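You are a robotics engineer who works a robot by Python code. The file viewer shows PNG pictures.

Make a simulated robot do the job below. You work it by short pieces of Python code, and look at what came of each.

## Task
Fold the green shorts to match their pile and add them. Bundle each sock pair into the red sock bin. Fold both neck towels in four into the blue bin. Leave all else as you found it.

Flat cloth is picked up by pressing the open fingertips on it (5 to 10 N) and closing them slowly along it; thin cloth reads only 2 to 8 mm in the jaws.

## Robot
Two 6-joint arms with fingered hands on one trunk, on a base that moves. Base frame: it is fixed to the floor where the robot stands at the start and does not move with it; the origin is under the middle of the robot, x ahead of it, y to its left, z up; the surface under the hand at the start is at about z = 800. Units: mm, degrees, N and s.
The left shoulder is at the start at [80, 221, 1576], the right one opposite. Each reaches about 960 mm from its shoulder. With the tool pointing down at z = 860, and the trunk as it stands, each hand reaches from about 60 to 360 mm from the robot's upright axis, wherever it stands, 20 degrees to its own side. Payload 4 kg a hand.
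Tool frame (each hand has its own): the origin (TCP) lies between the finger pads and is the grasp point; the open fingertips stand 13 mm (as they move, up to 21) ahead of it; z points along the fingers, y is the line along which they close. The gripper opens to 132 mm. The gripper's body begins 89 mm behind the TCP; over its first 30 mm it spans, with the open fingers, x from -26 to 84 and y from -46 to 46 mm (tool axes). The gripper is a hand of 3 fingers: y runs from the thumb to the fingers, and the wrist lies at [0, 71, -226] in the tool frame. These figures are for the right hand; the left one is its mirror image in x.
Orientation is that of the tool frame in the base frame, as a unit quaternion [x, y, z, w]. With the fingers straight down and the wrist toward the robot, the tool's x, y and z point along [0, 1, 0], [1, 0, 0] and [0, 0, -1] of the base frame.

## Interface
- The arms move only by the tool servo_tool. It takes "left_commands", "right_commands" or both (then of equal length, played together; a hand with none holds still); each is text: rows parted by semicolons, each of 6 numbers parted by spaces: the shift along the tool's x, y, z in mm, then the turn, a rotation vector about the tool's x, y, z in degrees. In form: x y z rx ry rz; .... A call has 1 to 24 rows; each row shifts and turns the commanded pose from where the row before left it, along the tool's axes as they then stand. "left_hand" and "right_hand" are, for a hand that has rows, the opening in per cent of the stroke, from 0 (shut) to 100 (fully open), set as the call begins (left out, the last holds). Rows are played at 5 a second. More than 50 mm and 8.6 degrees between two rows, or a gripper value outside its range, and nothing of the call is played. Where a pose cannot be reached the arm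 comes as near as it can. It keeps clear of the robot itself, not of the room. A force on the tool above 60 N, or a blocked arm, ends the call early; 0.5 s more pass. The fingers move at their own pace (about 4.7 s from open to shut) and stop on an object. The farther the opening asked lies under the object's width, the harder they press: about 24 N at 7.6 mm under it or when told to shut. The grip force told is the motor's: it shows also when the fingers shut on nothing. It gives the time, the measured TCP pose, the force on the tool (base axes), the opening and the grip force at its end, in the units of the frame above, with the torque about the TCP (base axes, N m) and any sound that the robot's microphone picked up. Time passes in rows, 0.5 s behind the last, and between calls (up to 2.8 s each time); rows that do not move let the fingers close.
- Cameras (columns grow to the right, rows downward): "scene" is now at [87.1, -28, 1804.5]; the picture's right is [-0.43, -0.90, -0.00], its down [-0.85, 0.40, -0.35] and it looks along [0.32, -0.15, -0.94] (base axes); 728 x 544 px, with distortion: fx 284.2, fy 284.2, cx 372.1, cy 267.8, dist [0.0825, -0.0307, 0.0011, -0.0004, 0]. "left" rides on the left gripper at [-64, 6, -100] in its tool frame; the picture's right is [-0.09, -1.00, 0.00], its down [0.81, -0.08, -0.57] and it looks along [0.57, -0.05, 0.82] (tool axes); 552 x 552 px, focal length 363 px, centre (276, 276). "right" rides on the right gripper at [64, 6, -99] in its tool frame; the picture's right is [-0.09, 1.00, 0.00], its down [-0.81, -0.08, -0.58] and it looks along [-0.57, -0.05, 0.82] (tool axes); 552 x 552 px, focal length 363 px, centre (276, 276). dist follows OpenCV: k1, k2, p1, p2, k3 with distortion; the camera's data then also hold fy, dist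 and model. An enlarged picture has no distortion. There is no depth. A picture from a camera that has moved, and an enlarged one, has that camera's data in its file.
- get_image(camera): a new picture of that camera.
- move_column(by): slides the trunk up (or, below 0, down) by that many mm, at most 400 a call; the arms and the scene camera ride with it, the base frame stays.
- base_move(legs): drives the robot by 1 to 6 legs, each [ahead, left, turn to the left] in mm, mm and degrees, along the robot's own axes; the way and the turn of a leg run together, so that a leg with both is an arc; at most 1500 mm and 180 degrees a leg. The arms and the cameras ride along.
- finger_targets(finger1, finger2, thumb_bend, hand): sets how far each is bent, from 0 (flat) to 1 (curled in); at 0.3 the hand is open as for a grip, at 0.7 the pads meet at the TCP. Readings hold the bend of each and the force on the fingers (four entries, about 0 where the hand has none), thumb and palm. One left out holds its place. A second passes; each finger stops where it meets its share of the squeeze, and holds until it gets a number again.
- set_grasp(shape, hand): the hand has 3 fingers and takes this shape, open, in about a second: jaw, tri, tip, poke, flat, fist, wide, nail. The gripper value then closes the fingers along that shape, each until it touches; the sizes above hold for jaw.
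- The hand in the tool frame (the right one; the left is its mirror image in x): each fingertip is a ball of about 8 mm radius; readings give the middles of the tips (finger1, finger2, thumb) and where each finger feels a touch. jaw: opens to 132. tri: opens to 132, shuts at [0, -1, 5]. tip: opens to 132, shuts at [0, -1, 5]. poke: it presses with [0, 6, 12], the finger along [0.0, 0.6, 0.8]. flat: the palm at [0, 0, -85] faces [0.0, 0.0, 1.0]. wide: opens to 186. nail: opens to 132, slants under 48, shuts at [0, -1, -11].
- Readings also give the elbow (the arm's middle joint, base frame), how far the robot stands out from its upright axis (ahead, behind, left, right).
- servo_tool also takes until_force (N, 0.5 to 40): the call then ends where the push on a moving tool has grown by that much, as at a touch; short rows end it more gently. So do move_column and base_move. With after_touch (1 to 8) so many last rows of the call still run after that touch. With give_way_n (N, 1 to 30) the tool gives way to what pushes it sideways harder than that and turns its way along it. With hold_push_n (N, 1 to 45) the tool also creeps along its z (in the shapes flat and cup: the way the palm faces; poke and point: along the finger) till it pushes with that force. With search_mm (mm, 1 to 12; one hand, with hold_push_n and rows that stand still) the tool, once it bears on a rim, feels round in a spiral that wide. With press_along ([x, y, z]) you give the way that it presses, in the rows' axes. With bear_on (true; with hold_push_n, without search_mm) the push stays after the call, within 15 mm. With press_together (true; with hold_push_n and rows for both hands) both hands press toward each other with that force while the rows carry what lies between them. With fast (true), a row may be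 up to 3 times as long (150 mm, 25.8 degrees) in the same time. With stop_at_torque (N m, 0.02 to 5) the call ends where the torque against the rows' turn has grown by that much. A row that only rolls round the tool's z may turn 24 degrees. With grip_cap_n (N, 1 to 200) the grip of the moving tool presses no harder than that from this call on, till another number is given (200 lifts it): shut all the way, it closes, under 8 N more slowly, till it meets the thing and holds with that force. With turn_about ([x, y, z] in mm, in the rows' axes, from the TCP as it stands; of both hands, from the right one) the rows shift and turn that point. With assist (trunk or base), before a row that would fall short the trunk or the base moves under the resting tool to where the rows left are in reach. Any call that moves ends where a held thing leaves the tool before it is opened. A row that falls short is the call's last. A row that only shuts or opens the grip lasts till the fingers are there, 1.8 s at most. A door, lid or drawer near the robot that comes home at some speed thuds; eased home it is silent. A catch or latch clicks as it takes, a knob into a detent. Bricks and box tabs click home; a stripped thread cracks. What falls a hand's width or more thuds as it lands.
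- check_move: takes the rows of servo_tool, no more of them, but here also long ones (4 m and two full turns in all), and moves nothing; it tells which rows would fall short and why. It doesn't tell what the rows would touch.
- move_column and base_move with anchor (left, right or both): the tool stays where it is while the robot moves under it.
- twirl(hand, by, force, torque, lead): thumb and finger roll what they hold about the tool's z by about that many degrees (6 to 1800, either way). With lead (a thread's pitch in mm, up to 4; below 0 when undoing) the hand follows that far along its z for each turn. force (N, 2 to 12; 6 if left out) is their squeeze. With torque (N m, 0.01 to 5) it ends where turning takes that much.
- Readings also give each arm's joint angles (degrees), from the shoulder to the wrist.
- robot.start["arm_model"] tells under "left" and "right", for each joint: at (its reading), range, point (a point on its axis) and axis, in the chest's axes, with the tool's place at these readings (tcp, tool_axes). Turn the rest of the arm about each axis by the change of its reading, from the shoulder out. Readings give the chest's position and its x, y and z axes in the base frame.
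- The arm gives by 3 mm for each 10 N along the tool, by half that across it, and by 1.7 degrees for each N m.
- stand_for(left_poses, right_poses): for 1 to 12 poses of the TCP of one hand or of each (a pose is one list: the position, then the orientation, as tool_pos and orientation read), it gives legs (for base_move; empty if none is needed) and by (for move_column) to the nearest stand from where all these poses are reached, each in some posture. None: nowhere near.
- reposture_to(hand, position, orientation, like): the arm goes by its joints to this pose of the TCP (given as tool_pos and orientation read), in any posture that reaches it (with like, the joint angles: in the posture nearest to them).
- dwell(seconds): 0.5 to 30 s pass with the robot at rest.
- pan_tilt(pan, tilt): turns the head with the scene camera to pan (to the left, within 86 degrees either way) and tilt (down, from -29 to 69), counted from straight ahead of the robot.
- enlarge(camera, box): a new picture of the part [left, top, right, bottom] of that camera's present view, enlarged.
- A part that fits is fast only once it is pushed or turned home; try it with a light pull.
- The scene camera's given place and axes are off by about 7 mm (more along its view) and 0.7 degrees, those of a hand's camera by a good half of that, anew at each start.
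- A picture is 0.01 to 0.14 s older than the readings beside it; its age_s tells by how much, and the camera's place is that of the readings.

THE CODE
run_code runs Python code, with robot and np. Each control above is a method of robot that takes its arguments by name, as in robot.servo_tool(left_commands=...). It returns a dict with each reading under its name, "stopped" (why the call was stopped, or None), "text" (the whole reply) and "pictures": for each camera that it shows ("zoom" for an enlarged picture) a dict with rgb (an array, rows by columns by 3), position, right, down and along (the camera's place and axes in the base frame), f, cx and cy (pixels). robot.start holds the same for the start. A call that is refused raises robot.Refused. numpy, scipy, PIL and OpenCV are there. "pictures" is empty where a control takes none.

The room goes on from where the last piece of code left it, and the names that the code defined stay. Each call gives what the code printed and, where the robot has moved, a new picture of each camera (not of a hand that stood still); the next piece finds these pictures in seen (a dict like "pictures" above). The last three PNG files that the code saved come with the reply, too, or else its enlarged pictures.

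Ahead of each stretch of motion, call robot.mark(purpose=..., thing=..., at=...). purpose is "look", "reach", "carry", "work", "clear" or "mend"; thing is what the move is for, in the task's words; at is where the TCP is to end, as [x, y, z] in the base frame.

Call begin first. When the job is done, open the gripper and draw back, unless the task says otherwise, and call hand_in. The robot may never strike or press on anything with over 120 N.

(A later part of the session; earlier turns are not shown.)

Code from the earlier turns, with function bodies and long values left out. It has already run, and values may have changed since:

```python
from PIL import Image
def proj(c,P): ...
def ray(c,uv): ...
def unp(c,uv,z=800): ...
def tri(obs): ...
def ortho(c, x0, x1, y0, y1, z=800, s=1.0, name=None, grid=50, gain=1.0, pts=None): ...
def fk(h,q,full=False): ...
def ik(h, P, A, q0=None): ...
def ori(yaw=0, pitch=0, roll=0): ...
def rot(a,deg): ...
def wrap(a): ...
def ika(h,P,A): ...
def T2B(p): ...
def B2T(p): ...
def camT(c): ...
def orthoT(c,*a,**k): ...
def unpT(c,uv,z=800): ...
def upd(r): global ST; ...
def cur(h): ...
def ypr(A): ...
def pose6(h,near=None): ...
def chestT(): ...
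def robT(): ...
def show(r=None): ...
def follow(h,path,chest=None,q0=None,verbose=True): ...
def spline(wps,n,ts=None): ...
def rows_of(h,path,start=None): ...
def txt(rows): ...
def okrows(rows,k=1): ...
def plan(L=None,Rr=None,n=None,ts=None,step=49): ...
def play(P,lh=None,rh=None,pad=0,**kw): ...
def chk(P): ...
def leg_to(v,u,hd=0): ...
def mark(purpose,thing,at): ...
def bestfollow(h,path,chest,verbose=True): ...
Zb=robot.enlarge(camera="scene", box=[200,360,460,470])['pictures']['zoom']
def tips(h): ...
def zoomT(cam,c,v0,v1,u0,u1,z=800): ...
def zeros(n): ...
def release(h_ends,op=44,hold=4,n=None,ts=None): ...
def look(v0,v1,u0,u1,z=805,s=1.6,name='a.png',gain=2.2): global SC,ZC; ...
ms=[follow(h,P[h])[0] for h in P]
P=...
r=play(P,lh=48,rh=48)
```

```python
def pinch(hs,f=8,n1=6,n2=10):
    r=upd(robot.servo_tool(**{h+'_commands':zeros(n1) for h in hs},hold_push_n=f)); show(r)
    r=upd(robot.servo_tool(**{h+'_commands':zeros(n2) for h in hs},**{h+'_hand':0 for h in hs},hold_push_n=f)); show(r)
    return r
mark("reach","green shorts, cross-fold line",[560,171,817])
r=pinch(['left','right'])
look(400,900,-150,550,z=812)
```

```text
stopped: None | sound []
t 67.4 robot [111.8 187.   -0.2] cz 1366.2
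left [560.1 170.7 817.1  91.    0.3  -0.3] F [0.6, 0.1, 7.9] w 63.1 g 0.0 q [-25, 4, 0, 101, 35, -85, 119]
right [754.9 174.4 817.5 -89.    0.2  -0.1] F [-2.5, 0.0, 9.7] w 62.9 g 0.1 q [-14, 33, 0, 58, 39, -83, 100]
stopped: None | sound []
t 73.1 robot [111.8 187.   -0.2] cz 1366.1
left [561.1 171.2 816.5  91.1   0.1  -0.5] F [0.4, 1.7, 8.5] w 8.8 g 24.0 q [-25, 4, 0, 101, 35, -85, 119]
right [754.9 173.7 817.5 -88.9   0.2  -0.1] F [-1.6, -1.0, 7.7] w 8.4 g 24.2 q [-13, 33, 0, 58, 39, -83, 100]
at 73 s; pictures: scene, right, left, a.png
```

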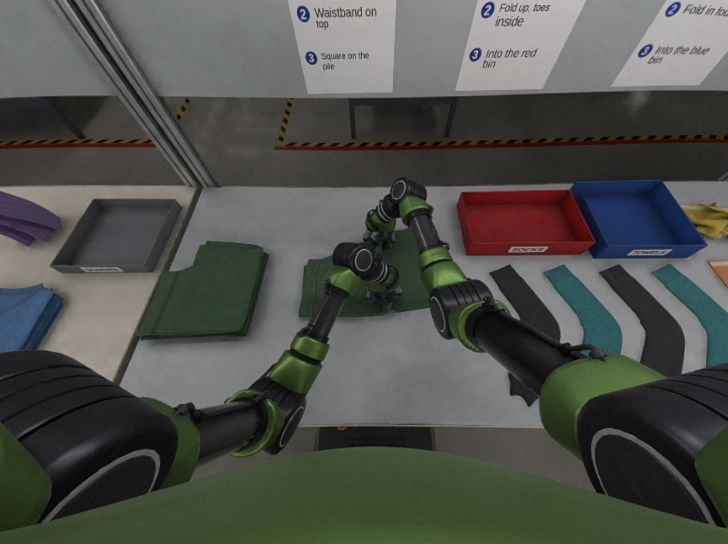

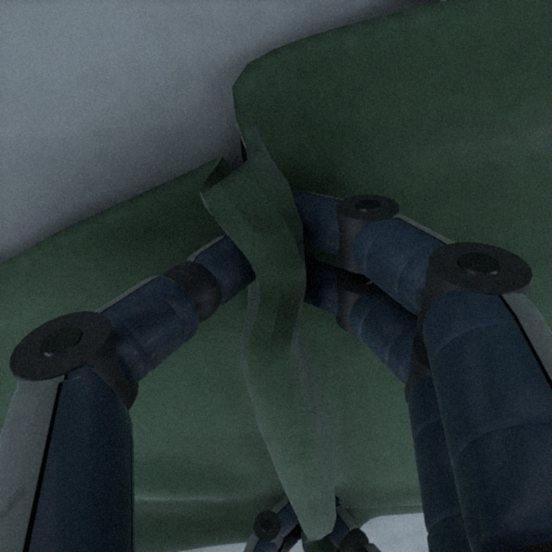

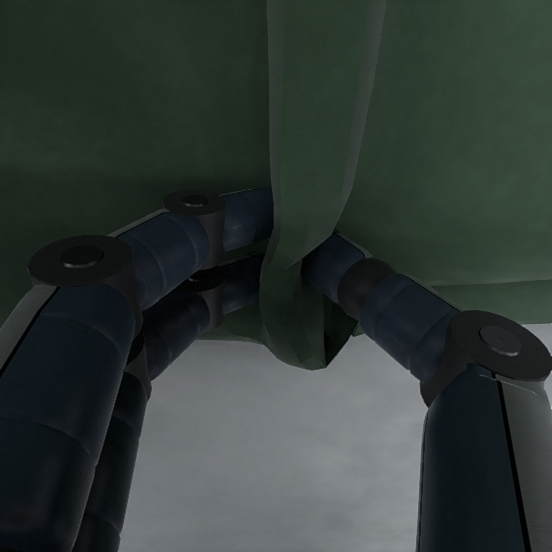

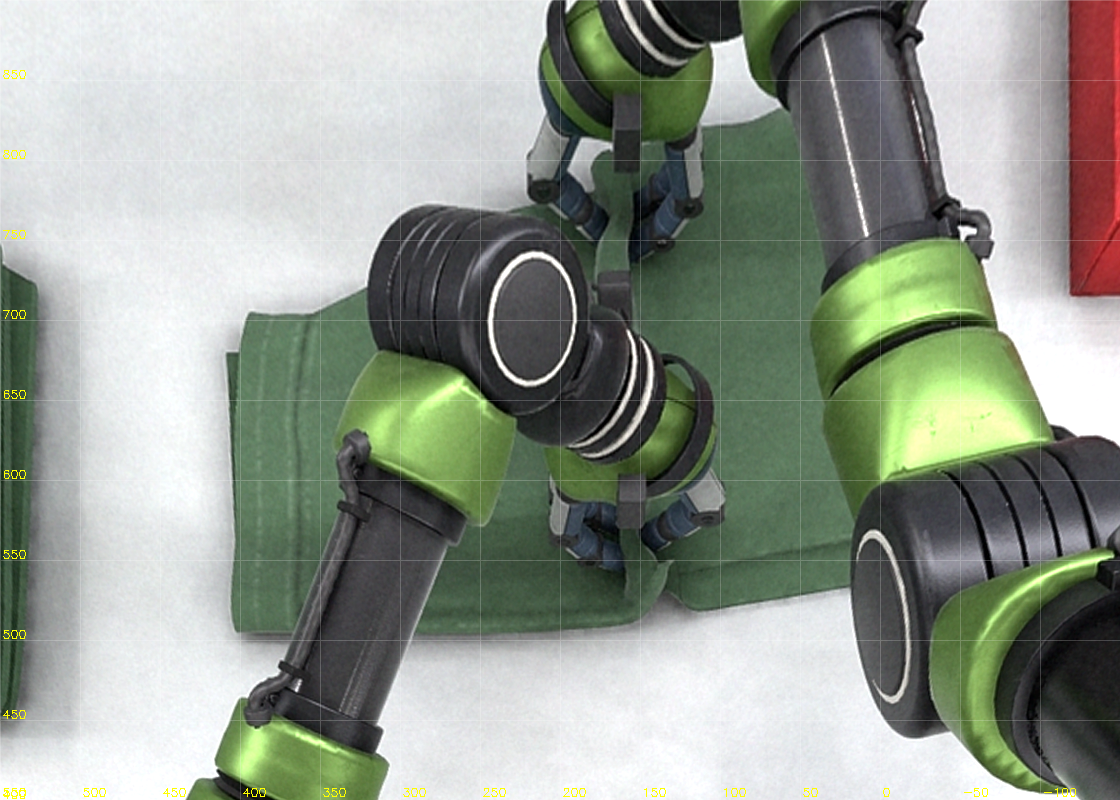

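```python
mark("work","green shorts, fold across",[560,171,1017])
r=upd(robot.move_column(by=200)); show(r)
look(350,900,-150,550,z=812)
```

```text
stopped: None | sound []
t 76.4 robot [111.8 186.9  -0.2] cz 1565.2
left [ 561.   171.5 1012.6   91.     0.3    0. ] F [0.8, -0.1, -2.2] w 8.6 g 23.7 q [-25, 4, 0, 101, 35, -85, 119]
right [ 755.2  173.9 1013.2  -88.9    0.1   -0.2] F [-0.7, 0.1, -1.3] w 8.4 g 23.4 q [-14, 33, 0, 58, 39, -83, 100]
at 77 s; pictures: scene, right, left, a.png
```

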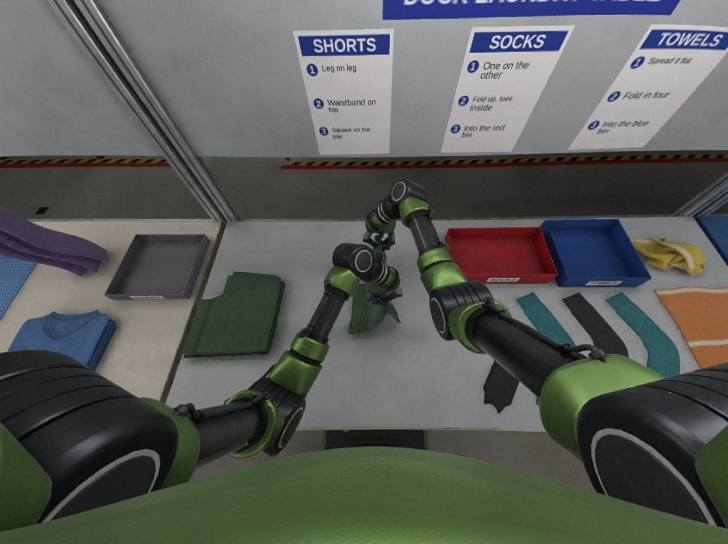

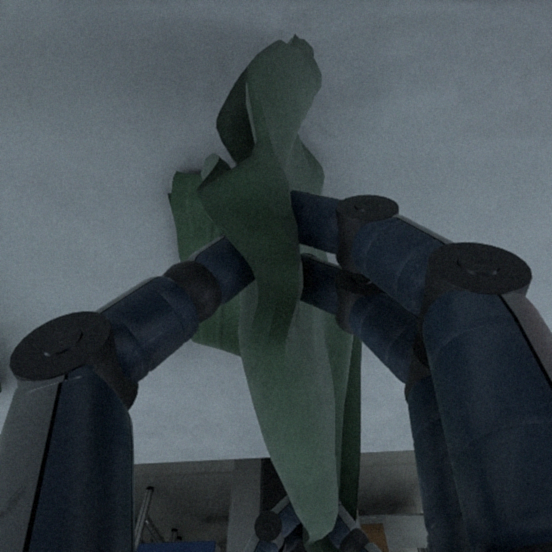

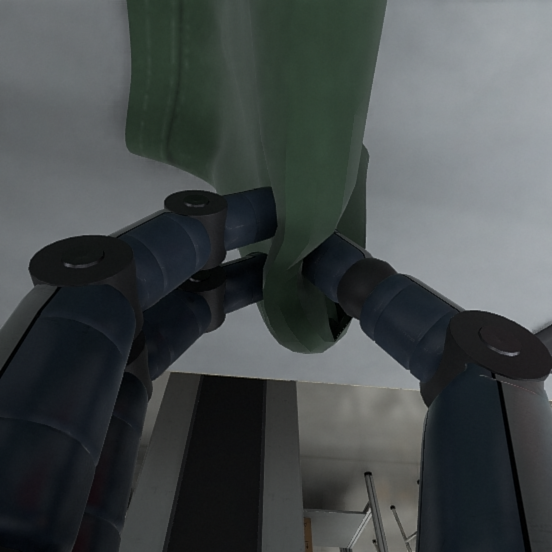

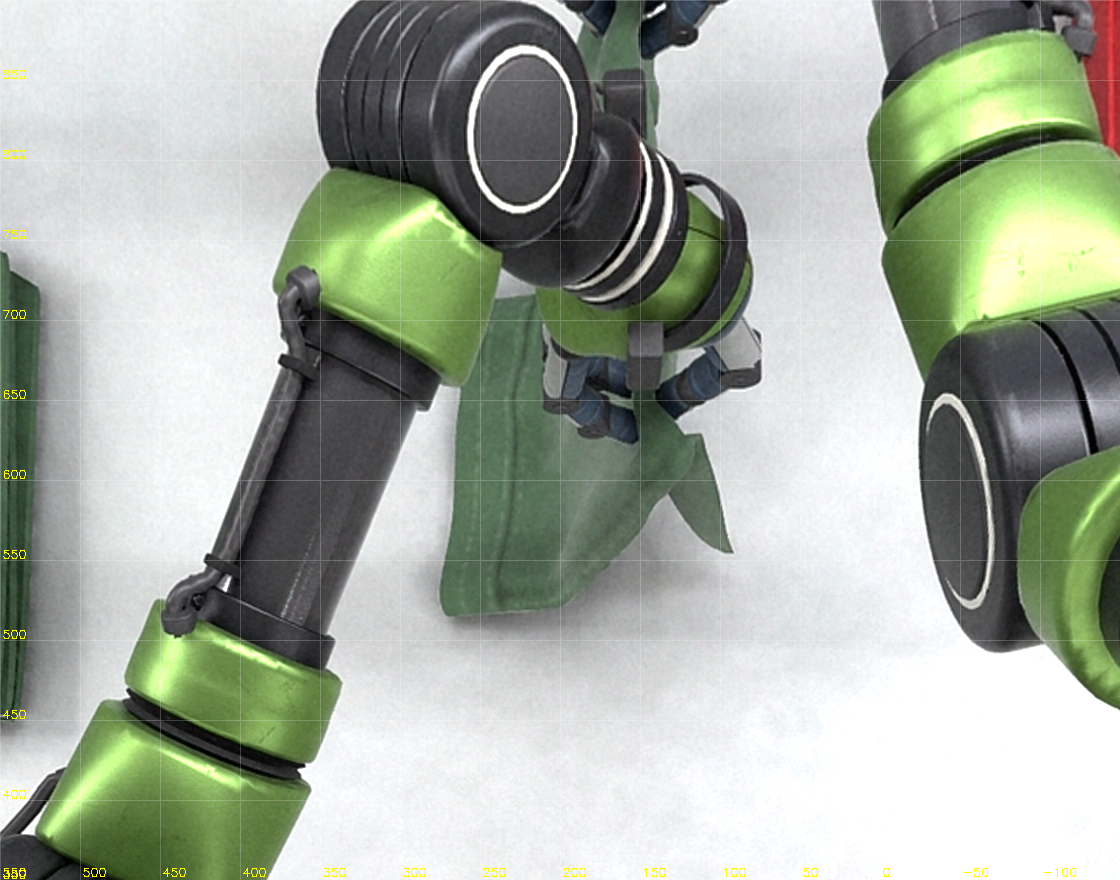

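```python
print('leg',unpT(Zb,[[190,228],[183,242],[150,243]],0).round(),unpT(Zb,[[190,228],[183,242],[150,243]],40).round())
def laypath(v,yaw,sg,du=0):
    return [[v,800+du,1112,yaw,0,0],[v,790+du,1060,yaw,0,0],[v,762+du,1018,yaw,sg*8,0],[v,700+du,965,yaw,sg*22,0],[v,620+du,908,yaw,sg*36,0],[v,565+du,880,yaw,sg*45,0]]
for ch in ([112,500,1565],[112,500,1500],[112,500,1450],[112,500,1400],[100,500,1450,10],[100,500,1400,10]):
    print(ch)
    bestfollow('right',spline(laypath(689,-90,-1),12),ch); bestfollow('left',spline(laypath(495,90,1),12),ch)
```

```text
leg [[292. 781.   0.]
 [266. 790.   0.]
 [264. 857.   0.]] [[288. 767.  40.]
 [263. 777.  40.]
 [261. 842.  40.]]
[112, 500, 1565]
right margins [5, -99, 7, 14, 18, 18, 15, 8, -99, -99, -99, -99] maxjump 10 end q [-23, 37, 0, 27, 79, -61, 71]
left margins [-10, -6, 0, 5, 12, 17, 22, 25, 28, 30, 32, 33] maxjump 10 end q [-41, 6, 0, 72, -4, -81, 132]
[112, 500, 1500]
right margins [24, 22, 27, 32, 36, 37, 37, 35, 31, 26, 18, 1] maxjump 17 end q [-8, 35, 0, 19, 91, -80, 55]
left margins [-18, -14, -9, -3, 2, 7, 11, 14, 17, 19, 20, 22] maxjump 8 end q [-41, 4, 0, 85, -4, -93, 131]
[112, 500, 1450]
right margins [30, 30, 36, 41, 44, 46, 46, 45, 44, 41, 36, 30] maxjump 7 end q [-8, 24, 0, 49, 88, -81, 73]
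left margins [-23, -20, -16, -11, -5, -1, 3, 6, 9, 11, 12, 13] maxjump 10 end q [-41, 4, 0, 94, -4, -101, 131]
[112, 500, 1400]
right margins [33, 34, 36, 38, 40, 41, 42, 42, 41, 40, 37, 33] maxjump 6 end q [-8, 21, 0, 63, 86, -81, 84]
left margins [-27, -24, -22, -18, -14, -9, -5, -2, 0, 2, 4, 5] maxjump 11 end q [-41, 5, 0, 102, -4, -109, 130]
[100, 500, 1450, 10]
right margins [33, 35, 38, 40, 42, 44, 44, 44, 42, 40, 37, 32] maxjump 7 end q [3, 19, 0, 57, 87, -82, 77]
left margins [-19, -16, -12, -8, -4, 0, 3, 6, 9, 12, 14, 15] maxjump 9 end q [-48, 11, 0, 85, -4, -99, 127]
[100, 500, 1400, 10]
right margins [28, 30, 32, 35, 37, 39, 40, 40, 40, 38, 35, 32] maxjump 6 end q [3, 16, 0, 70, 86, -83, 86]
left margins [-23, -21, -18, -15, -12, -8, -4, -1, 1, 3, 5, 7] maxjump 10 end q [-48, 12, 0, 93, -4, -107, 127]
at 77 s; pictures: none, as the robot has not moved
```

```python
def laypath(v,yaw,sg,du=0,p0=35):
    return [[v,800+du,1112,yaw,sg*p0,0],[v,790+du,1060,yaw,sg*p0,0],[v,762+du,1018,yaw,sg*(p0+2),0],[v,700+du,965,yaw,sg*(p0+5),0],[v,620+du,908,yaw,sg*44,0],[v,565+du,880,yaw,sg*45,0]]
for ch in ([112,490,1565],[112,490,1520],[112,490,1490],[80,490,1490],[80,490,1460],[60,490,1460]):
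    print(ch)
    bestfollow('right',spline(laypath(689,-90,-1),12),ch); bestfollow('left',spline(laypath(495,90,1),12),ch)
```

```text
[112, 490, 1565]
right margins [26, 20, 14, 9, 2, -99, -99, -99, -99, -99, -99, -99] maxjump 7 end q [-28, 42, 0, 20, 93, -60, 65]
left margins [-1, 3, 7, 11, 15, 18, 21, 23, 26, 28, 31, 33] maxjump 6 end q [-40, 5, 0, 73, -4, -81, 131]
[112, 490, 1520]
right margins [36, 33, 30, 28, 26, 24, 21, 16, 8, -99, -99, -99] maxjump 8 end q [-18, 35, 0, 27, 93, -71, 62]
left margins [-9, -4, 0, 4, 7, 10, 13, 16, 18, 21, 23, 25] maxjump 6 end q [-40, 4, 0, 83, -4, -90, 130]
[112, 490, 1490]
right margins [42, 39, 37, 35, 34, 33, 31, 28, 24, 20, 16, 10] maxjump 5 end q [-9, 32, 0, 29, 91, -79, 61]
left margins [-15, -10, -5, -1, 2, 5, 8, 11, 13, 16, 18, 20] maxjump 5 end q [-40, 3, 0, 89, -4, -95, 130]
[80, 490, 1490]
right margins [31, 27, 25, 23, 22, 20, 17, 12, 3, -99, -99, -99] maxjump 9 end q [-17, 41, 0, 21, 92, -72, 62]
left margins [-15, -10, -5, -1, 2, 5, 8, 11, 14, 16, 18, 21] maxjump 5 end q [-37, 7, 0, 84, -4, -94, 127]
[80, 490, 1460]
right margins [36, 33, 32, 31, 30, 29, 28, 25, 21, 17, 13, 7] maxjump 6 end q [-9, 37, 0, 25, 90, -80, 62]
left margins [-20, -15, -10, -6, -2, 0, 3, 6, 9, 11, 13, 16] maxjump 5 end q [-37, 7, 0, 89, -4, -99, 127]
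[60, 490, 1460]
right margins [28, 25, 23, 22, 21, 20, 18, 14, 8, -99, -99, -99] maxjump 6 end q [-16, 41, 0, 26, 90, -72, 68]
left margins [-19, -14, -10, -5, -2, 0, 4, 6, 9, 12, 14, 17] maxjump 5 end q [-36, 9, 0, 86, -4, -98, 125]
at 77 s; pictures: none, as the robot has not moved
```

```python
def marg(h,p,ch):
    c=np.array(ch[:3],float); C=rot([0,0,1],ch[3] if len(ch)>3 else 0); p=np.array(list(p)+[0]*(6-len(p)),float)
    o=[s for s in ika(h,C.T@(p[:3]-c),C.T@ori(*p[3:6])) if s[0][5]<=0 and abs(s[0][0])<120]
    return int(max(s[1] for s in o)) if o else -99
for ru in (400,440,490):
  for hd in (0,12):
    ch=[112,ru,1480,hd]
    print(ch,'L',[[marg('left',[495,780,1025,90,p,ro],ch) for p in (10,25,40,50)] for ro in (0,-10)],'R',[marg('right',[689,780,1025,-90,-p,0],ch) for p in (10,25,40)],'end',marg('left',[495,565,880,90,45,0],ch),marg('right',[689,565,880,-90,-45,0],ch),marg('right',[689,565,880,-90,-45,8],ch))
print(ori(90,0,-10)[:,2])
```

```text
[112, 400, 1480, 0] L [[-18, -12, -5, 0], [-12, -5, 2, 8]] R [-99, -99, 0] end 18 -99 19
[112, 400, 1480, 12] L [[-14, -10, -4, 0], [-9, -4, 2, 7]] R [22, 32, 33] end 19 28 37
[112, 440, 1480, 0] L [[-15, -11, -5, -1], [-9, -3, 3, 6]] R [6, 22, 22] end 18 9 25
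[112, 440, 1480, 12] L [[-12, -9, -4, -1], [-6, -2, 2, 5]] R [36, 42, 42] end 19 32 41
[112, 490, 1480, 0] L [[-11, -8, -5, -3], [-4, 0, 3, 5]] R [29, 36, 35] end 18 17 29
[112, 490, 1480, 12] L [[-9, -7, -4, -3], [-2, 0, 2, 4]] R [45, 51, 51] end 20 34 40
[ 0.17364818 -0.         -0.98480775]
at 77 s; pictures: none, as the robot has not moved
```

```python
du=490-187
P=plan(L=[[555,195,1075,90,8,-3],[520,340,1112,90,25,-8],[495,795-du,1115,90,35,-8]],Rr=[[749,198,1075,-90,-8,0],[714,342,1112,-90,-24,0],[689,795-du,1115,-90,-33,0]],ts=[0,2.2,6,10],n=13)
chk(P)
```

```text
left margins [25, 21, 18, 14, 10, 7, 4, 3, 1, 0, 0, 0, 0] maxjump 5 end q [2, -12, 0, 134, 6, -116, 87]
right margins [29, 27, 27, 28, 30, 33, 36, 40, 43, 46, 45, 41, 36] maxjump 5 end q [-34, 37, 0, 55, 69, -58, 103]
every row is in reach
left fingertips at the last pose, as now bent (base frame): [[572.0, 418.0, 1113.0], [549.0, 422.0, 1110.0], [558.0, 403.0, 1101.0]]
right fingertips at the last pose, as now bent (base frame): [[764.0, 381.0, 1106.0], [740.0, 385.0, 1106.0], [755.0, 399.0, 1120.0]]
at 80 s; pictures: scene
```

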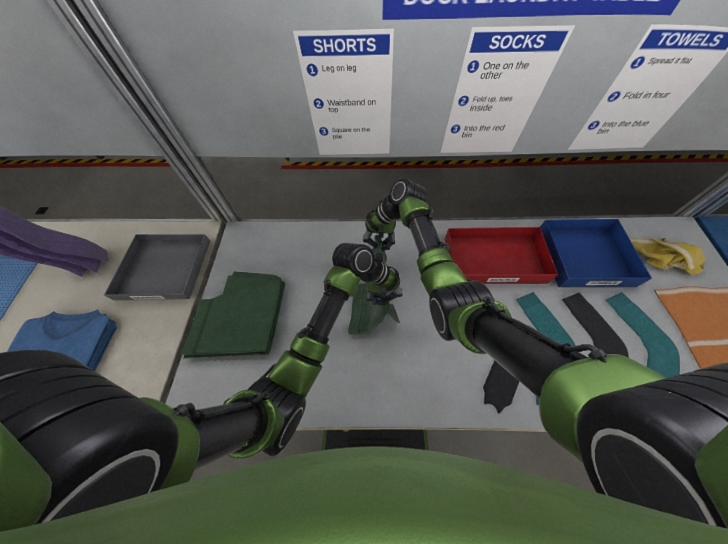

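```python
mark("carry","green shorts",[495,795,1115])
P=plan(L=[[555,195,1075,90,8,-4],[520,340,1112,90,27,-10],[495,795-du,1113,90,37,-12]],Rr=[[749,198,1075,-90,-8,0],[714,342,1112,-90,-24,0],[689,795-du,1113,-90,-35,0]],ts=[0,2.2,6,10],n=13)
r=play(P); show(r)
r=upd(robot.base_move(legs=[leg_to(108,490,0)])); show(r)
SC=robot.get_image(camera='scene')['pictures']['scene']
ZC=robot.enlarge(camera='scene',box=[170,200,400,400])['pictures']['zoom']
Image.fromarray(np.clip(ZC['rgb']*2.0,0,255).astype(np.uint8)).save('a.png')
```

```text
stopped: None | sound []
t 83.2 robot [111.8 187.   -0.2] cz 1565.3
left [ 493.6  494.  1110.9   90.1   36.4  -11.8] F [3.0, -0.3, -2.2] w 8.7 g 23.9 q [2, -15, 0, 135, 5, -111, 83]
right [ 689.   493.  1111.8  -89.9  -34.6   -0.2] F [-1.0, -0.2, -0.7] w 8.4 g 23.8 q [-34, 37, 0, 55, 71, -58, 102]
stopped: None | sound []
t 86.4 robot [109.9 496.6  -0.2] cz 1565.3
left [ 491.4  796.6 1111.3   89.9   36.5  -11.8] F [3.1, 0.7, -2.1] w 8.7 g 23.8 q [1, -15, 0, 135, 4, -111, 83]
right [ 686.7  795.4 1112.5  -90.   -34.6   -0.1] F [-1.1, -0.4, 0.0] w 8.4 g 23.9 q [-34, 37, 0, 55, 71, -58, 102]
at 87 s; pictures: scene, right, left, a.png
```

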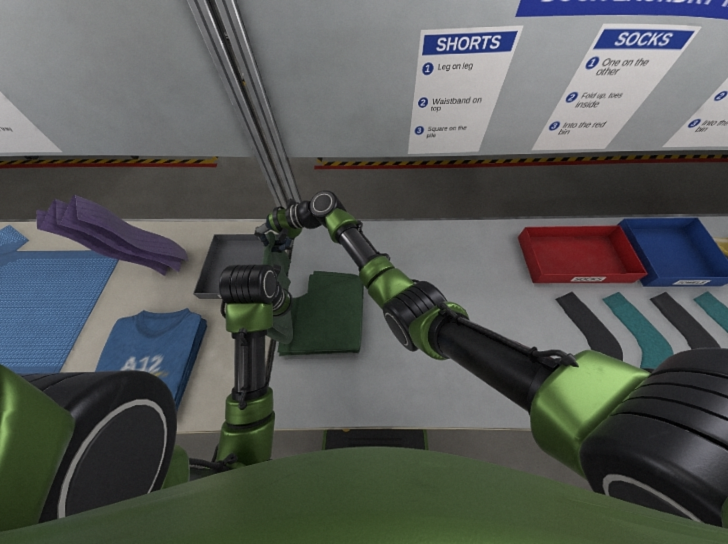

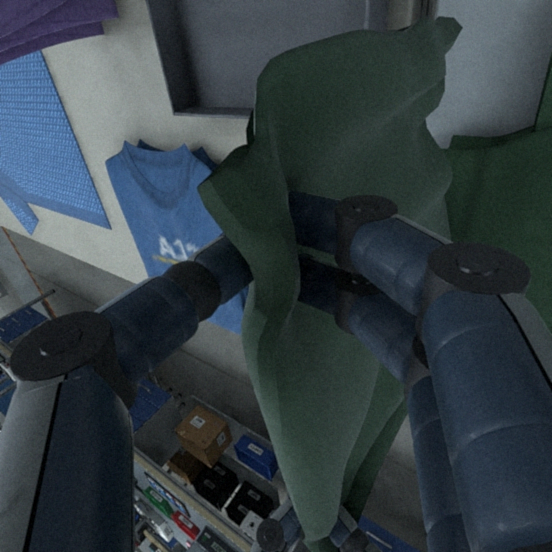

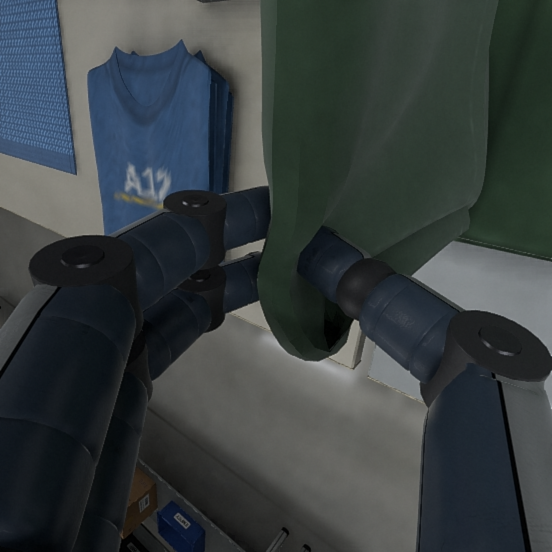

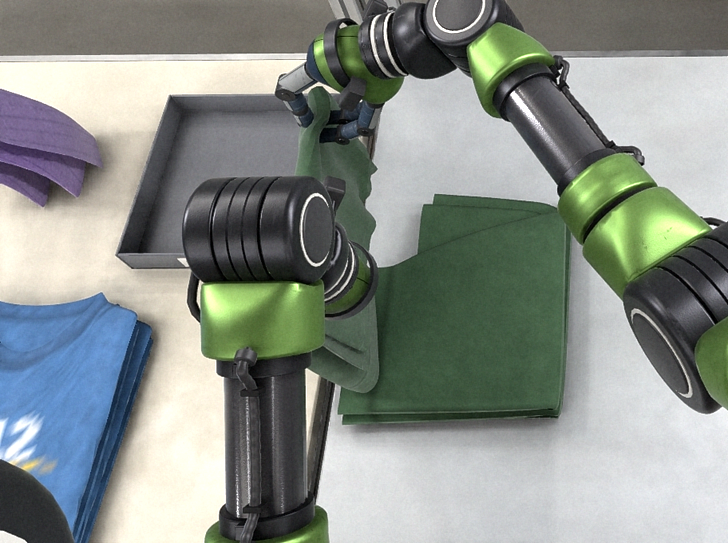

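```python
L9=seen['left'];R9=seen['right']
def triT(obs): 
    P,e=tri([(camT(c),uv) for c,uv in obs]); return P.round(1),np.round(e,1)
print('hem far',triT([(ZC,(377,168)),(R9,(461,27))]))
print('waist bottom',unpT(ZC,[[372,390],[378,365]],870).round())
print('hem near', unpT(L9,[[470,210]],940).round(), unpT(L9,[[470,210]],870).round())
print('pile',unpT(ZC,[[337,412],[558,410],[557,206],[422,205],[436,195]],848).round())
```

```text
hem far (array([739.4, 783.1, 935.2]), array([7., 7.]))
waist bottom [[468. 761. 870.]
 [499. 758. 870.]]
hem near [[493. 766. 940.]] [[481. 774. 870.]]
pile [[448. 806. 848.]
 [449. 539. 848.]
 [730. 546. 848.]
 [732. 733. 848.]
 [748. 715. 848.]]
at 87 s; pictures: none, as the robot has not moved
```

```python
c,_=chestT()
PA=plan(L=[[493,855,1113,90,40,-12]],Rr=[[687,855,1113,-90,-35,0]],n=3)
for h in PA: follow(h,PA[h])
ch=[c[0],c[1],c[2]-55]
LW=[[493,855,1058,90,40,-12],[493,825,1030,90,40,-10],[493,770,995,90,41,-7],[493,680,938,90,43,-3],[493,610,897,90,45,0],[493,575,882,90,45,0]]
RW=[[687,855,1058,-90,-35,0],[687,825,1030,-90,-36,0],[687,770,995,-90,-37,2],[687,680,938,-90,-40,4],[687,610,897,-90,-42,6],[687,575,882,-90,-43,7]]
bestfollow('left',spline(LW,14),ch); bestfollow('right',spline(RW,14),ch);
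```

```text
left margins [4, 4, 4] maxjump 4 end q [11, -14, 0, 134, 3, -111, 73]
right margins [31, 25, 18] maxjump 7 end q [-38, 47, 0, 37, 77, -51, 93]
left margins [6, 8, 9, 11, 12, 13, 14, 15, 16, 17, 18, 19, 21, 23] maxjump 5 end q [-40, 3, 0, 86, -4, -92, 130]
right margins [20, 21, 24, 27, 29, 30, 30, 29, 28, 27, 26, 24, 22, 19] maxjump 3 end q [-11, 25, 0, 38, 92, -72, 58]
at 87 s; pictures: none, as the robot has not moved
```

```python
mark("carry","green shorts onto the pile",[493,575,882])
r=play(PA)
r=upd(robot.move_column(by=-55)); show(r)
P=plan(L=LW[1:],Rr=RW[1:],n=15)
chk(P)
r=play(P); show(r)
look(350,850,400,900,z=860,s=2)
```

```text
stopped: None | sound []
t 90.6 robot [109.9 496.6  -0.2] cz 1510.1
left [ 492.4  854.3 1058.5   90.2   40.   -12. ] F [2.7, 0.5, -1.6] w 8.7 g 23.6 q [11, -15, 0, 134, 2, -111, 72]
right [ 686.8  853.3 1058.7  -90.   -35.    -0.1] F [-0.3, 0.4, 0.2] w 8.4 g 23.8 q [-38, 46, 0, 39, 75, -52, 95]
left margins [6, 8, 9, 10, 11, 12, 13, 14, 15, 16, 17, 18, 20, 21, 23] maxjump 5 end q [-40, 3, 0, 86, -4, -92, 130]
right margins [20, 21, 23, 26, 28, 29, 30, 29, 29, 28, 27, 25, 23, 21, 19] maxjump 4 end q [-11, 25, 0, 37, 92, -72, 58]
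every row is in reach
left fingertips at the last pose, as now bent (base frame): [[584.0, 503.0, 880.0], [560.0, 505.0, 880.0], [569.0, 489.0, 868.0]]
right fingertips at the last pose, as now bent (base frame): [[775.0, 466.0, 874.0], [752.0, 472.0, 872.0], [765.0, 482.0, 888.0]]
stopped: None | sound []
t 95.0 robot [109.9 496.6  -0.2] cz 1510.1
left [492.9 574.6 881.4  89.9  45.4  -0.1] F [2.2, 1.5, -0.8] w 8.7 g 24.3 q [-40, 2, 0, 87, -4, -92, 130]
right [686.8 575.9 881.5 -89.8 -43.    7.1] F [-1.1, -0.2, 2.1] w 8.4 g 23.7 q [-12, 24, 0, 39, 91, -72, 59]
at 95 s; pictures: scene, right, left, a.png
```

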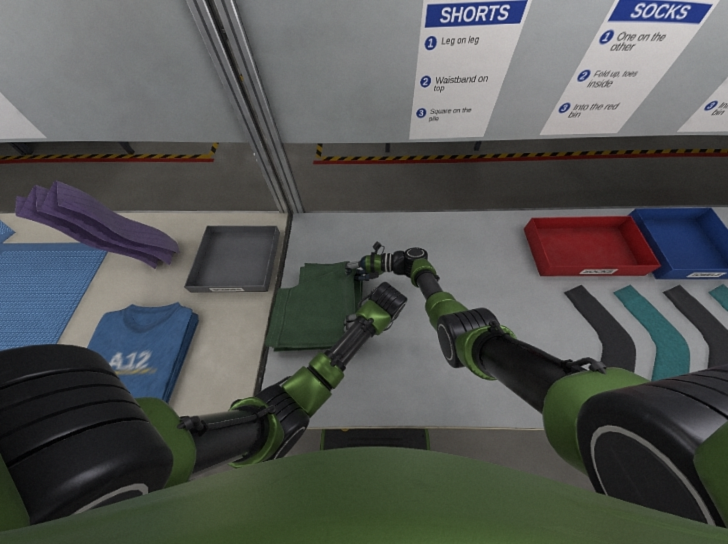

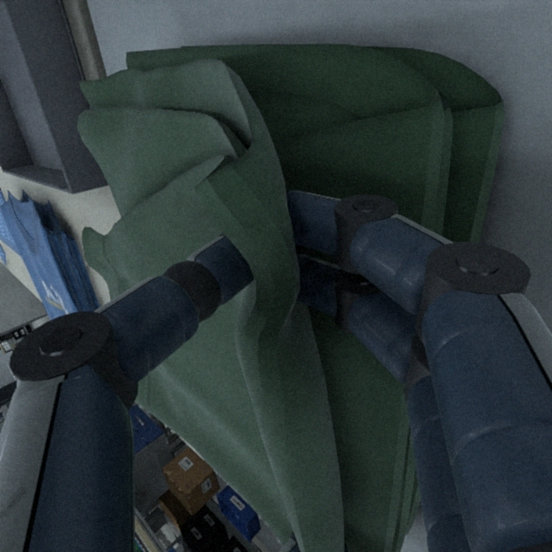

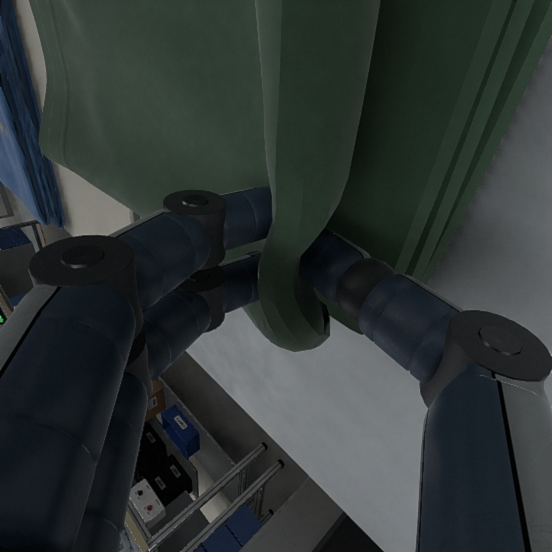

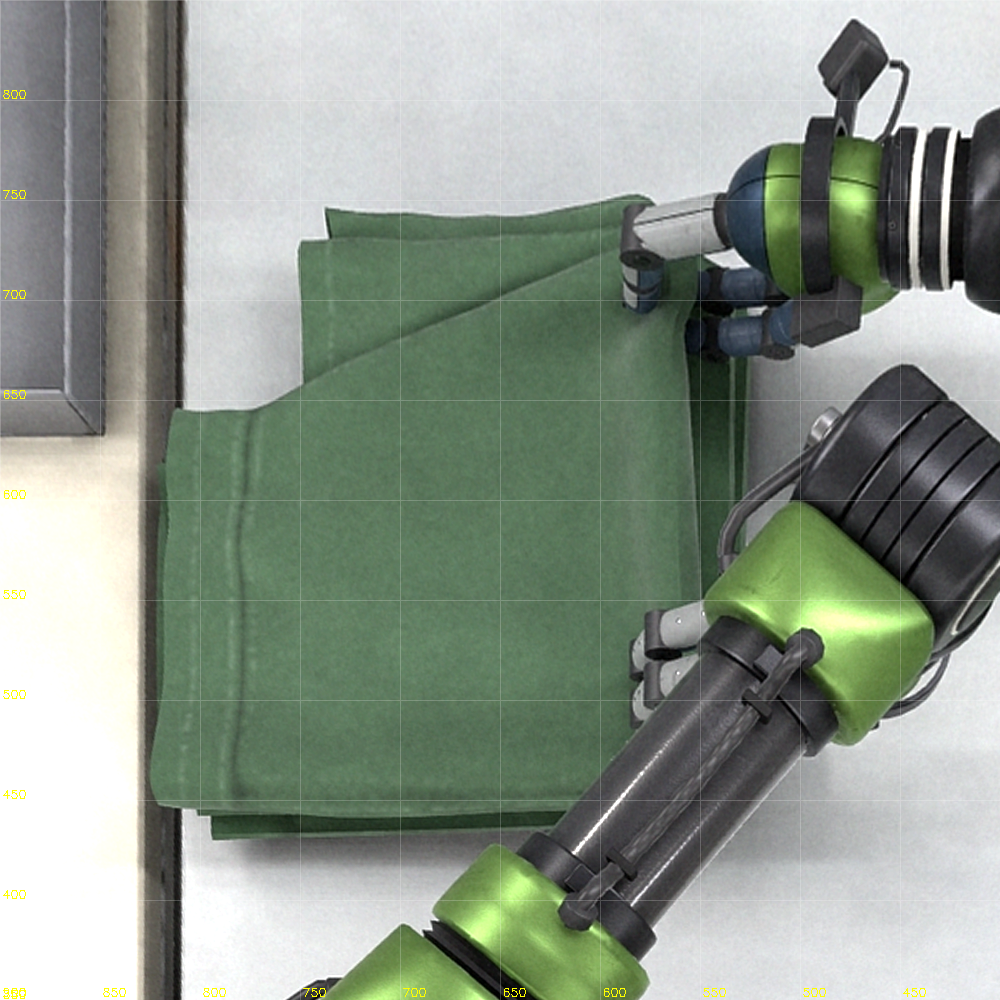

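```python
P=plan(L=[[493,556,879,90,45,0]],Rr=[[687,557,878,-90,-43,7]],n=3)
r=play(P)
mark("clear","green shorts",[480,470,930])
P=plan(L=[[493,525,884,90,45,0],[490,480,905,90,40,0],[480,440,940,90,30,0]],Rr=[[687,525,880,-90,-43,7],[683,470,895,-90,-38,6],[660,380,935,-90,-25,4]],ts=[0,2,4,7],n=9)
P={h:np.vstack([np.repeat(pose6(h,p[0][3])[None],4,0),p]) for h,p in P.items()}
chk(P)
r=play(P,lh=27,rh=27); show(r)
look(350,850,400,900,z=865,s=2)
```

```text
left margins [23, 23, 23, 23, 23, 23, 23, 23, 22, 22, 22, 22, 22] maxjump 3 end q [-48, 9, 0, 91, 7, -93, 139]
right margins [18, 18, 18, 18, 19, 20, 23, 28, 33, 31, 28, 25, 22] maxjump 6 end q [7, 13, 0, 76, 65, -93, 83]
every row is in reach
left fingertips at the last pose, as now bent (base frame): [[552.0, 371.0, 937.0], [528.0, 373.0, 937.0], [537.0, 354.0, 930.0]]
right fingertips at the last pose, as now bent (base frame): [[719.0, 274.0, 929.0], [695.0, 279.0, 927.0], [709.0, 293.0, 939.0]]
stopped: None | sound []
t 101.1 robot [109.9 496.6  -0.2] cz 1510.1
left [479.9 440.5 939.3  90.   30.    0.3] F [0.8, 0.5, -0.4] w 37.0 g 0.0 q [-48, 8, 0, 92, 7, -93, 139]
right [660.2 379.8 935.3 -90.2 -25.1   3.9] F [0.2, 0.0, 0.8] w 36.2 g 0.0 q [6, 12, 0, 78, 65, -93, 84]
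at 101 s; pictures: scene, right, left, a.png
```

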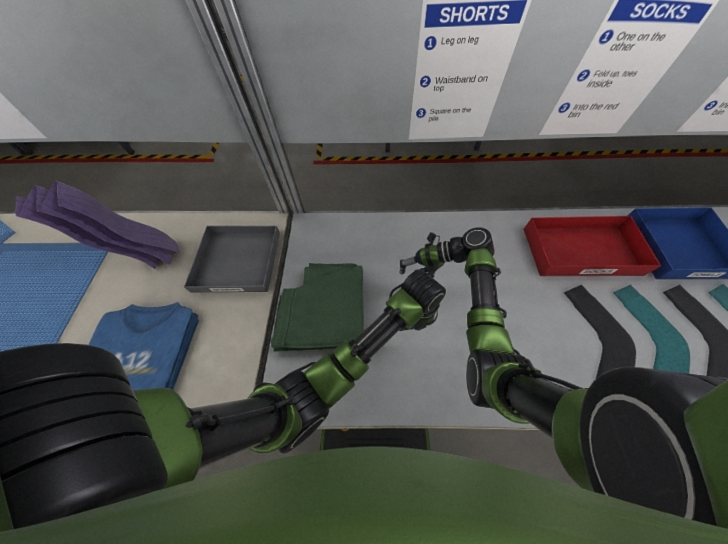

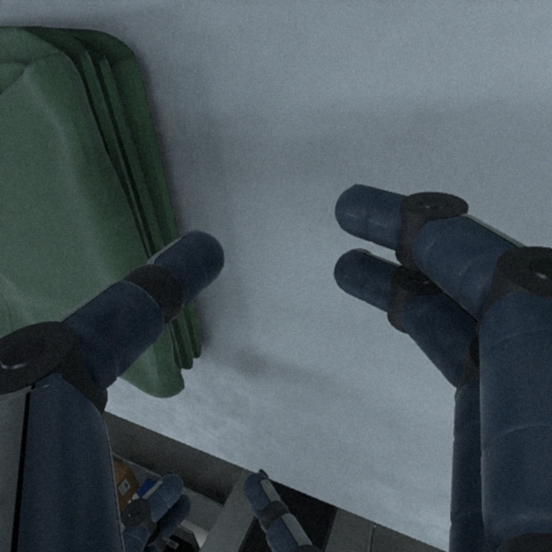

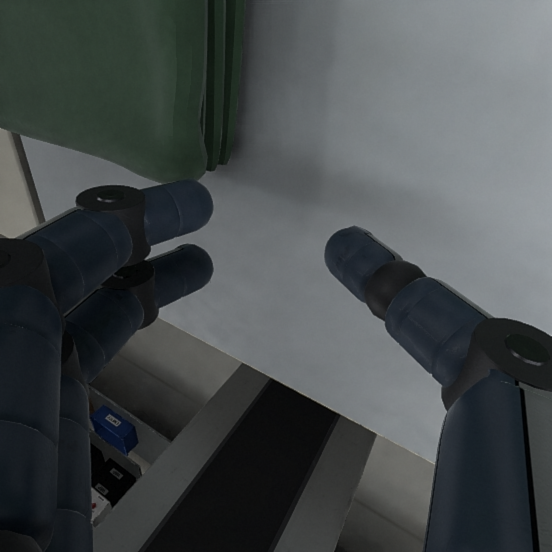

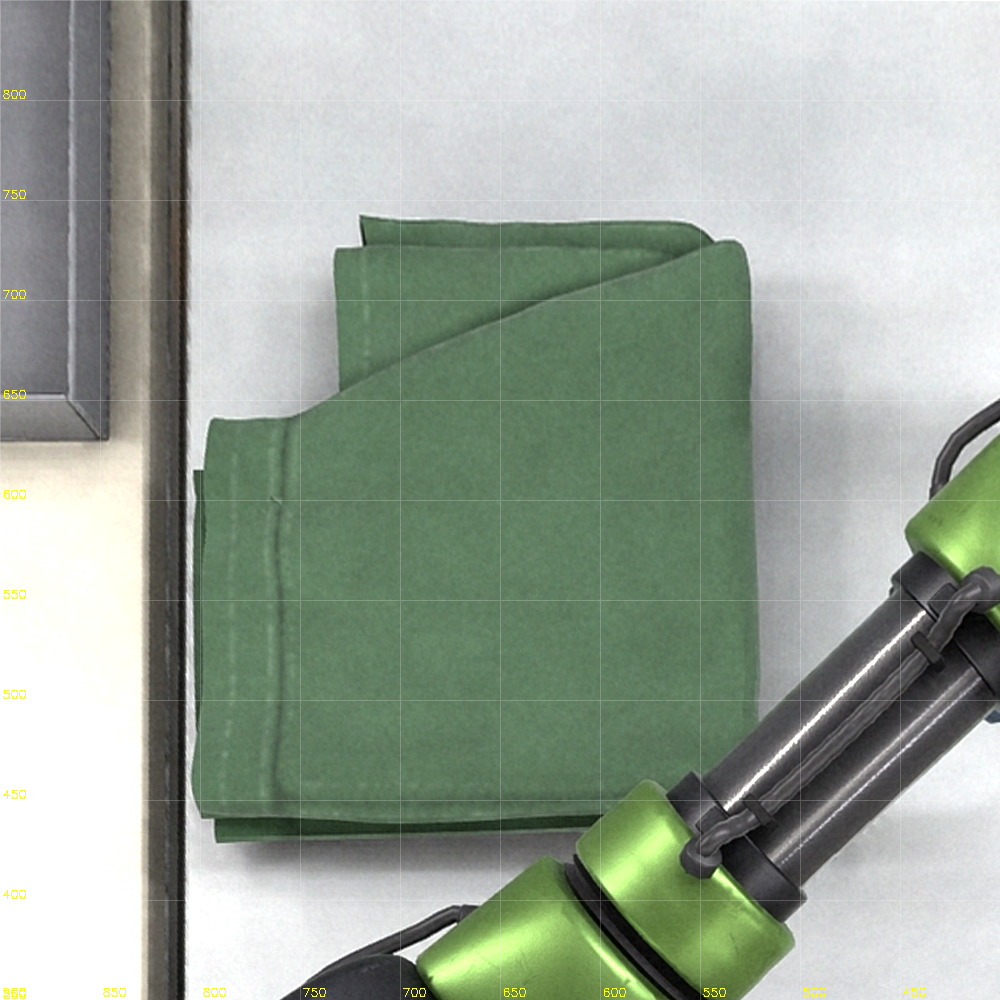

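```python
import itertools
res=[]
for asg in ('Lnear','Rnear'):
  for rv in (40,75,110):
    for ru in (-380,-420,-460,-500,-540):
      for cz in (1400,1450,1500):
        ch=[rv,ru,cz]; best=None
        for yn in ((80,100) if asg=='Lnear' else (-90,-110)):
          for yf in ((-70,-90) if asg=='Lnear' else (110,90)):
            hn,hf=('left','right') if asg=='Lnear' else ('right','left')
            ms=[]
            for u,z in ((-705,816),(-690,950),(-545,816),(-400,950),(-380,820),(-340,930),(-215,820)):
                ms+= [marg(hn,[345,u+3,z,yn],ch),marg(hf,[630,u-12,z,yf],ch)]
            res.append((min(ms),asg,ch,yn,yf))
res.sort(key=lambda x:-x[0])
for x in res[:6]: print(x)
for x in [x for x in res if x[1]=='Lnear'][:6]: print(x)
```

```text
(14, 'Rnear', [110, -540, 1500], -90, 110)
(10, 'Rnear', [75, -540, 1450], -90, 110)
(10, 'Rnear', [75, -540, 1450], -90, 90)
(6, 'Rnear', [110, -540, 1450], -90, 110)
(6, 'Rnear', [110, -540, 1450], -90, 90)
(3, 'Lnear', [110, -380, 1500], 80, -90)
(3, 'Lnear', [110, -380, 1500], 80, -90)
(2, 'Lnear', [110, -460, 1450], 80, -90)
(2, 'Lnear', [110, -460, 1450], 100, -90)
(1, 'Lnear', [75, -420, 1450], 80, -90)
(1, 'Lnear', [75, -420, 1450], 100, -90)
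(0, 'Lnear', [40, -380, 1450], 80, -90)
at 101 s; pictures: none, as the robot has not moved
```

```python
mark("reach","socks",[345,-542,900])
P=plan(L=[[530,497+120,945,100,0,0]],Rr=[[450,497-200,930,-92,0,0]])
chk(P)
r=play(P,lh=32,rh=32)
r=upd(robot.base_move(legs=[leg_to(108,-540,0)])); show(r)
look(220,780,-900,-80,z=804,s=1.5)
```

```text
left margins [23, 25, 26, 26, 25] maxjump 10 end q [-5, -8, 0, 110, 38, -90, 110]
right margins [19, 17, 15, 13, 12] maxjump 9 end q [11, -18, 0, 116, 41, -102, 89]
every row is in reach
left fingertips at the last pose, as now bent (base frame): [[625.0, 561.0, 940.0], [601.0, 560.0, 940.0], [615.0, 508.0, 941.0]]
right fingertips at the last pose, as now bent (base frame): [[495.0, 201.0, 924.0], [471.0, 205.0, 924.0], [493.0, 255.0, 925.0]]
stopped: None | sound []
t 109.0 robot [  89.6 -532.5   -2. ] cz 1510.1
left [ 513.8 -424.6  944.6   98.1   -0.1   -0.2] F [-0.1, 0.2, -0.1] w 42.7 g 0.0 q [-5, -8, 0, 111, 38, -90, 109]
right [ 422.9 -742.9  929.6  -93.5   -0.     0.1] F [0.3, -0.5, -0.4] w 42.4 g 0.1 q [10, -18, 0, 117, 40, -102, 89]
at 109 s; pictures: scene, right, left, a.png
```

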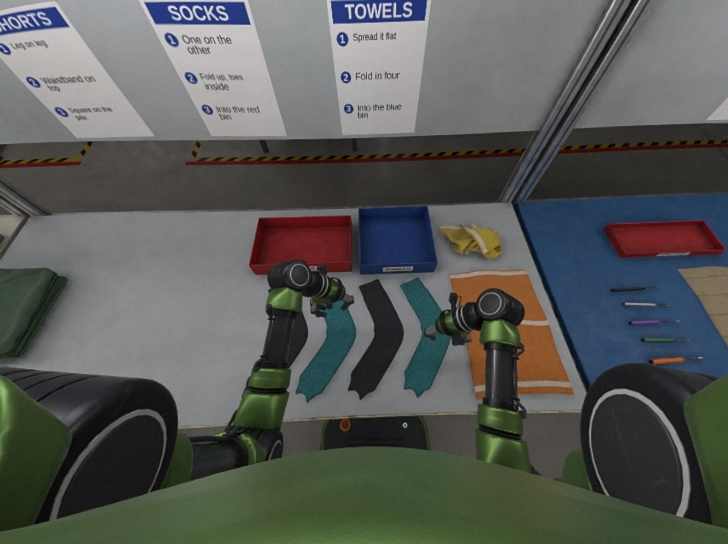

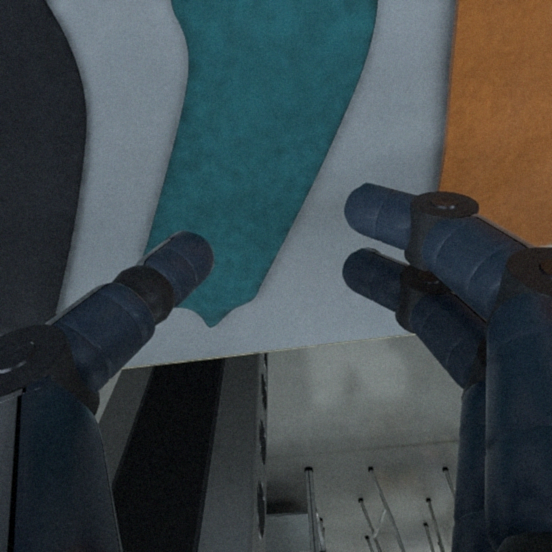

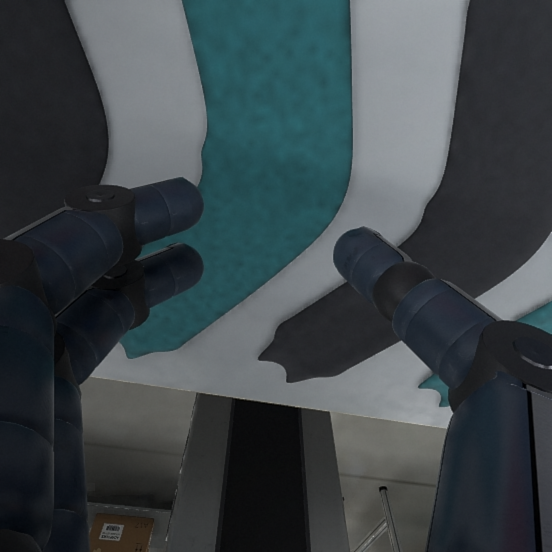

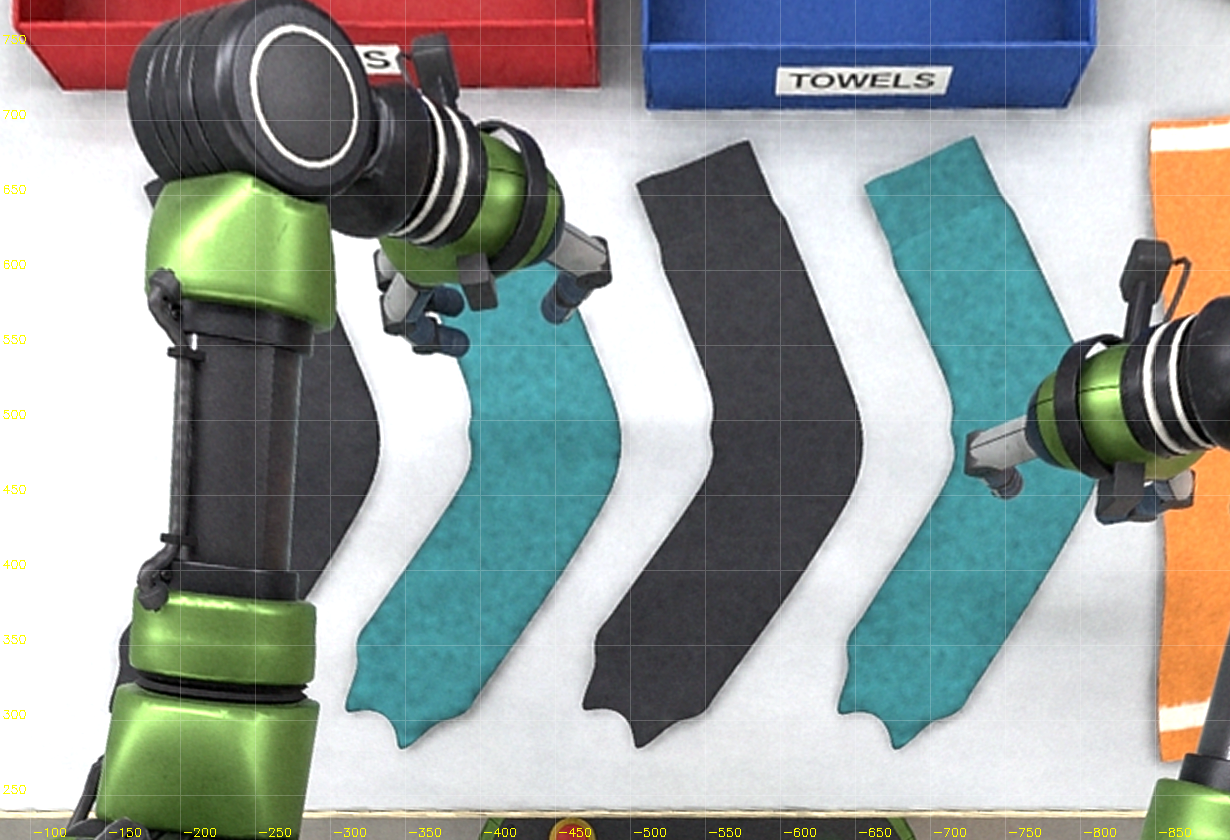

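```python
L10=seen['left'];R10=seen['right']
a=orthoT(L10,220,700,-620,-200,z=804,s=1.5,gain=1.8); b=orthoT(R10,220,700,-950,-560,z=804,s=1.5,gain=1.8)
Image.fromarray(np.hstack([a,b])).save('a.png')
P=plan(L=[[600,-510,915,106,0,0],[628,-555,860,110,0,0],[628,-558,824,110,0,0]],Rr=[[375,-600,905,-100,0,0],[358,-532,860,-105,0,0],[358,-528,824,-105,0,0]],ts=[0,3.5,6,7.5],n=11)
chk(P)
c,C=chestT(); ch=[c[0],c[1],c[2],-2]
for u,z in ((-690,816),(-660,960),(-345,930),(-205,820)):
    print(u,[marg('right',[358,u,z,y],ch) for y in (-90,-100,-105,-115)],[marg('left',[628,u-30,z,y],ch) for y in (100,110)])
```

```text
left margins [28, 31, 34, 37, 40, 44, 48, 49, 50, 48, 43] maxjump 6 end q [-21, 16, 0, 62, 36, -54, 117]
right margins [18, 24, 27, 28, 29, 31, 34, 37, 36, 37, 38] maxjump 7 end q [-43, -20, 0, 100, 28, -49, 133]
every row is in reach
left fingertips at the last pose, as now bent (base frame): [[547.0, -613.0, 819.0], [523.0, -618.0, 819.0], [547.0, -673.0, 820.0]]
right fingertips at the last pose, as now bent (base frame): [[278.0, -607.0, 818.0], [256.0, -597.0, 818.0], [290.0, -548.0, 819.0]]
-690 [33, 38, 37, 36] [-99, -99]
-660 [18, 17, 16, 16] [41, 30]
-345 [25, 13, 6, -6] [24, 30]
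-205 [24, 12, 2, 2] [29, 35]
at 109 s; pictures: scene, a.png
```

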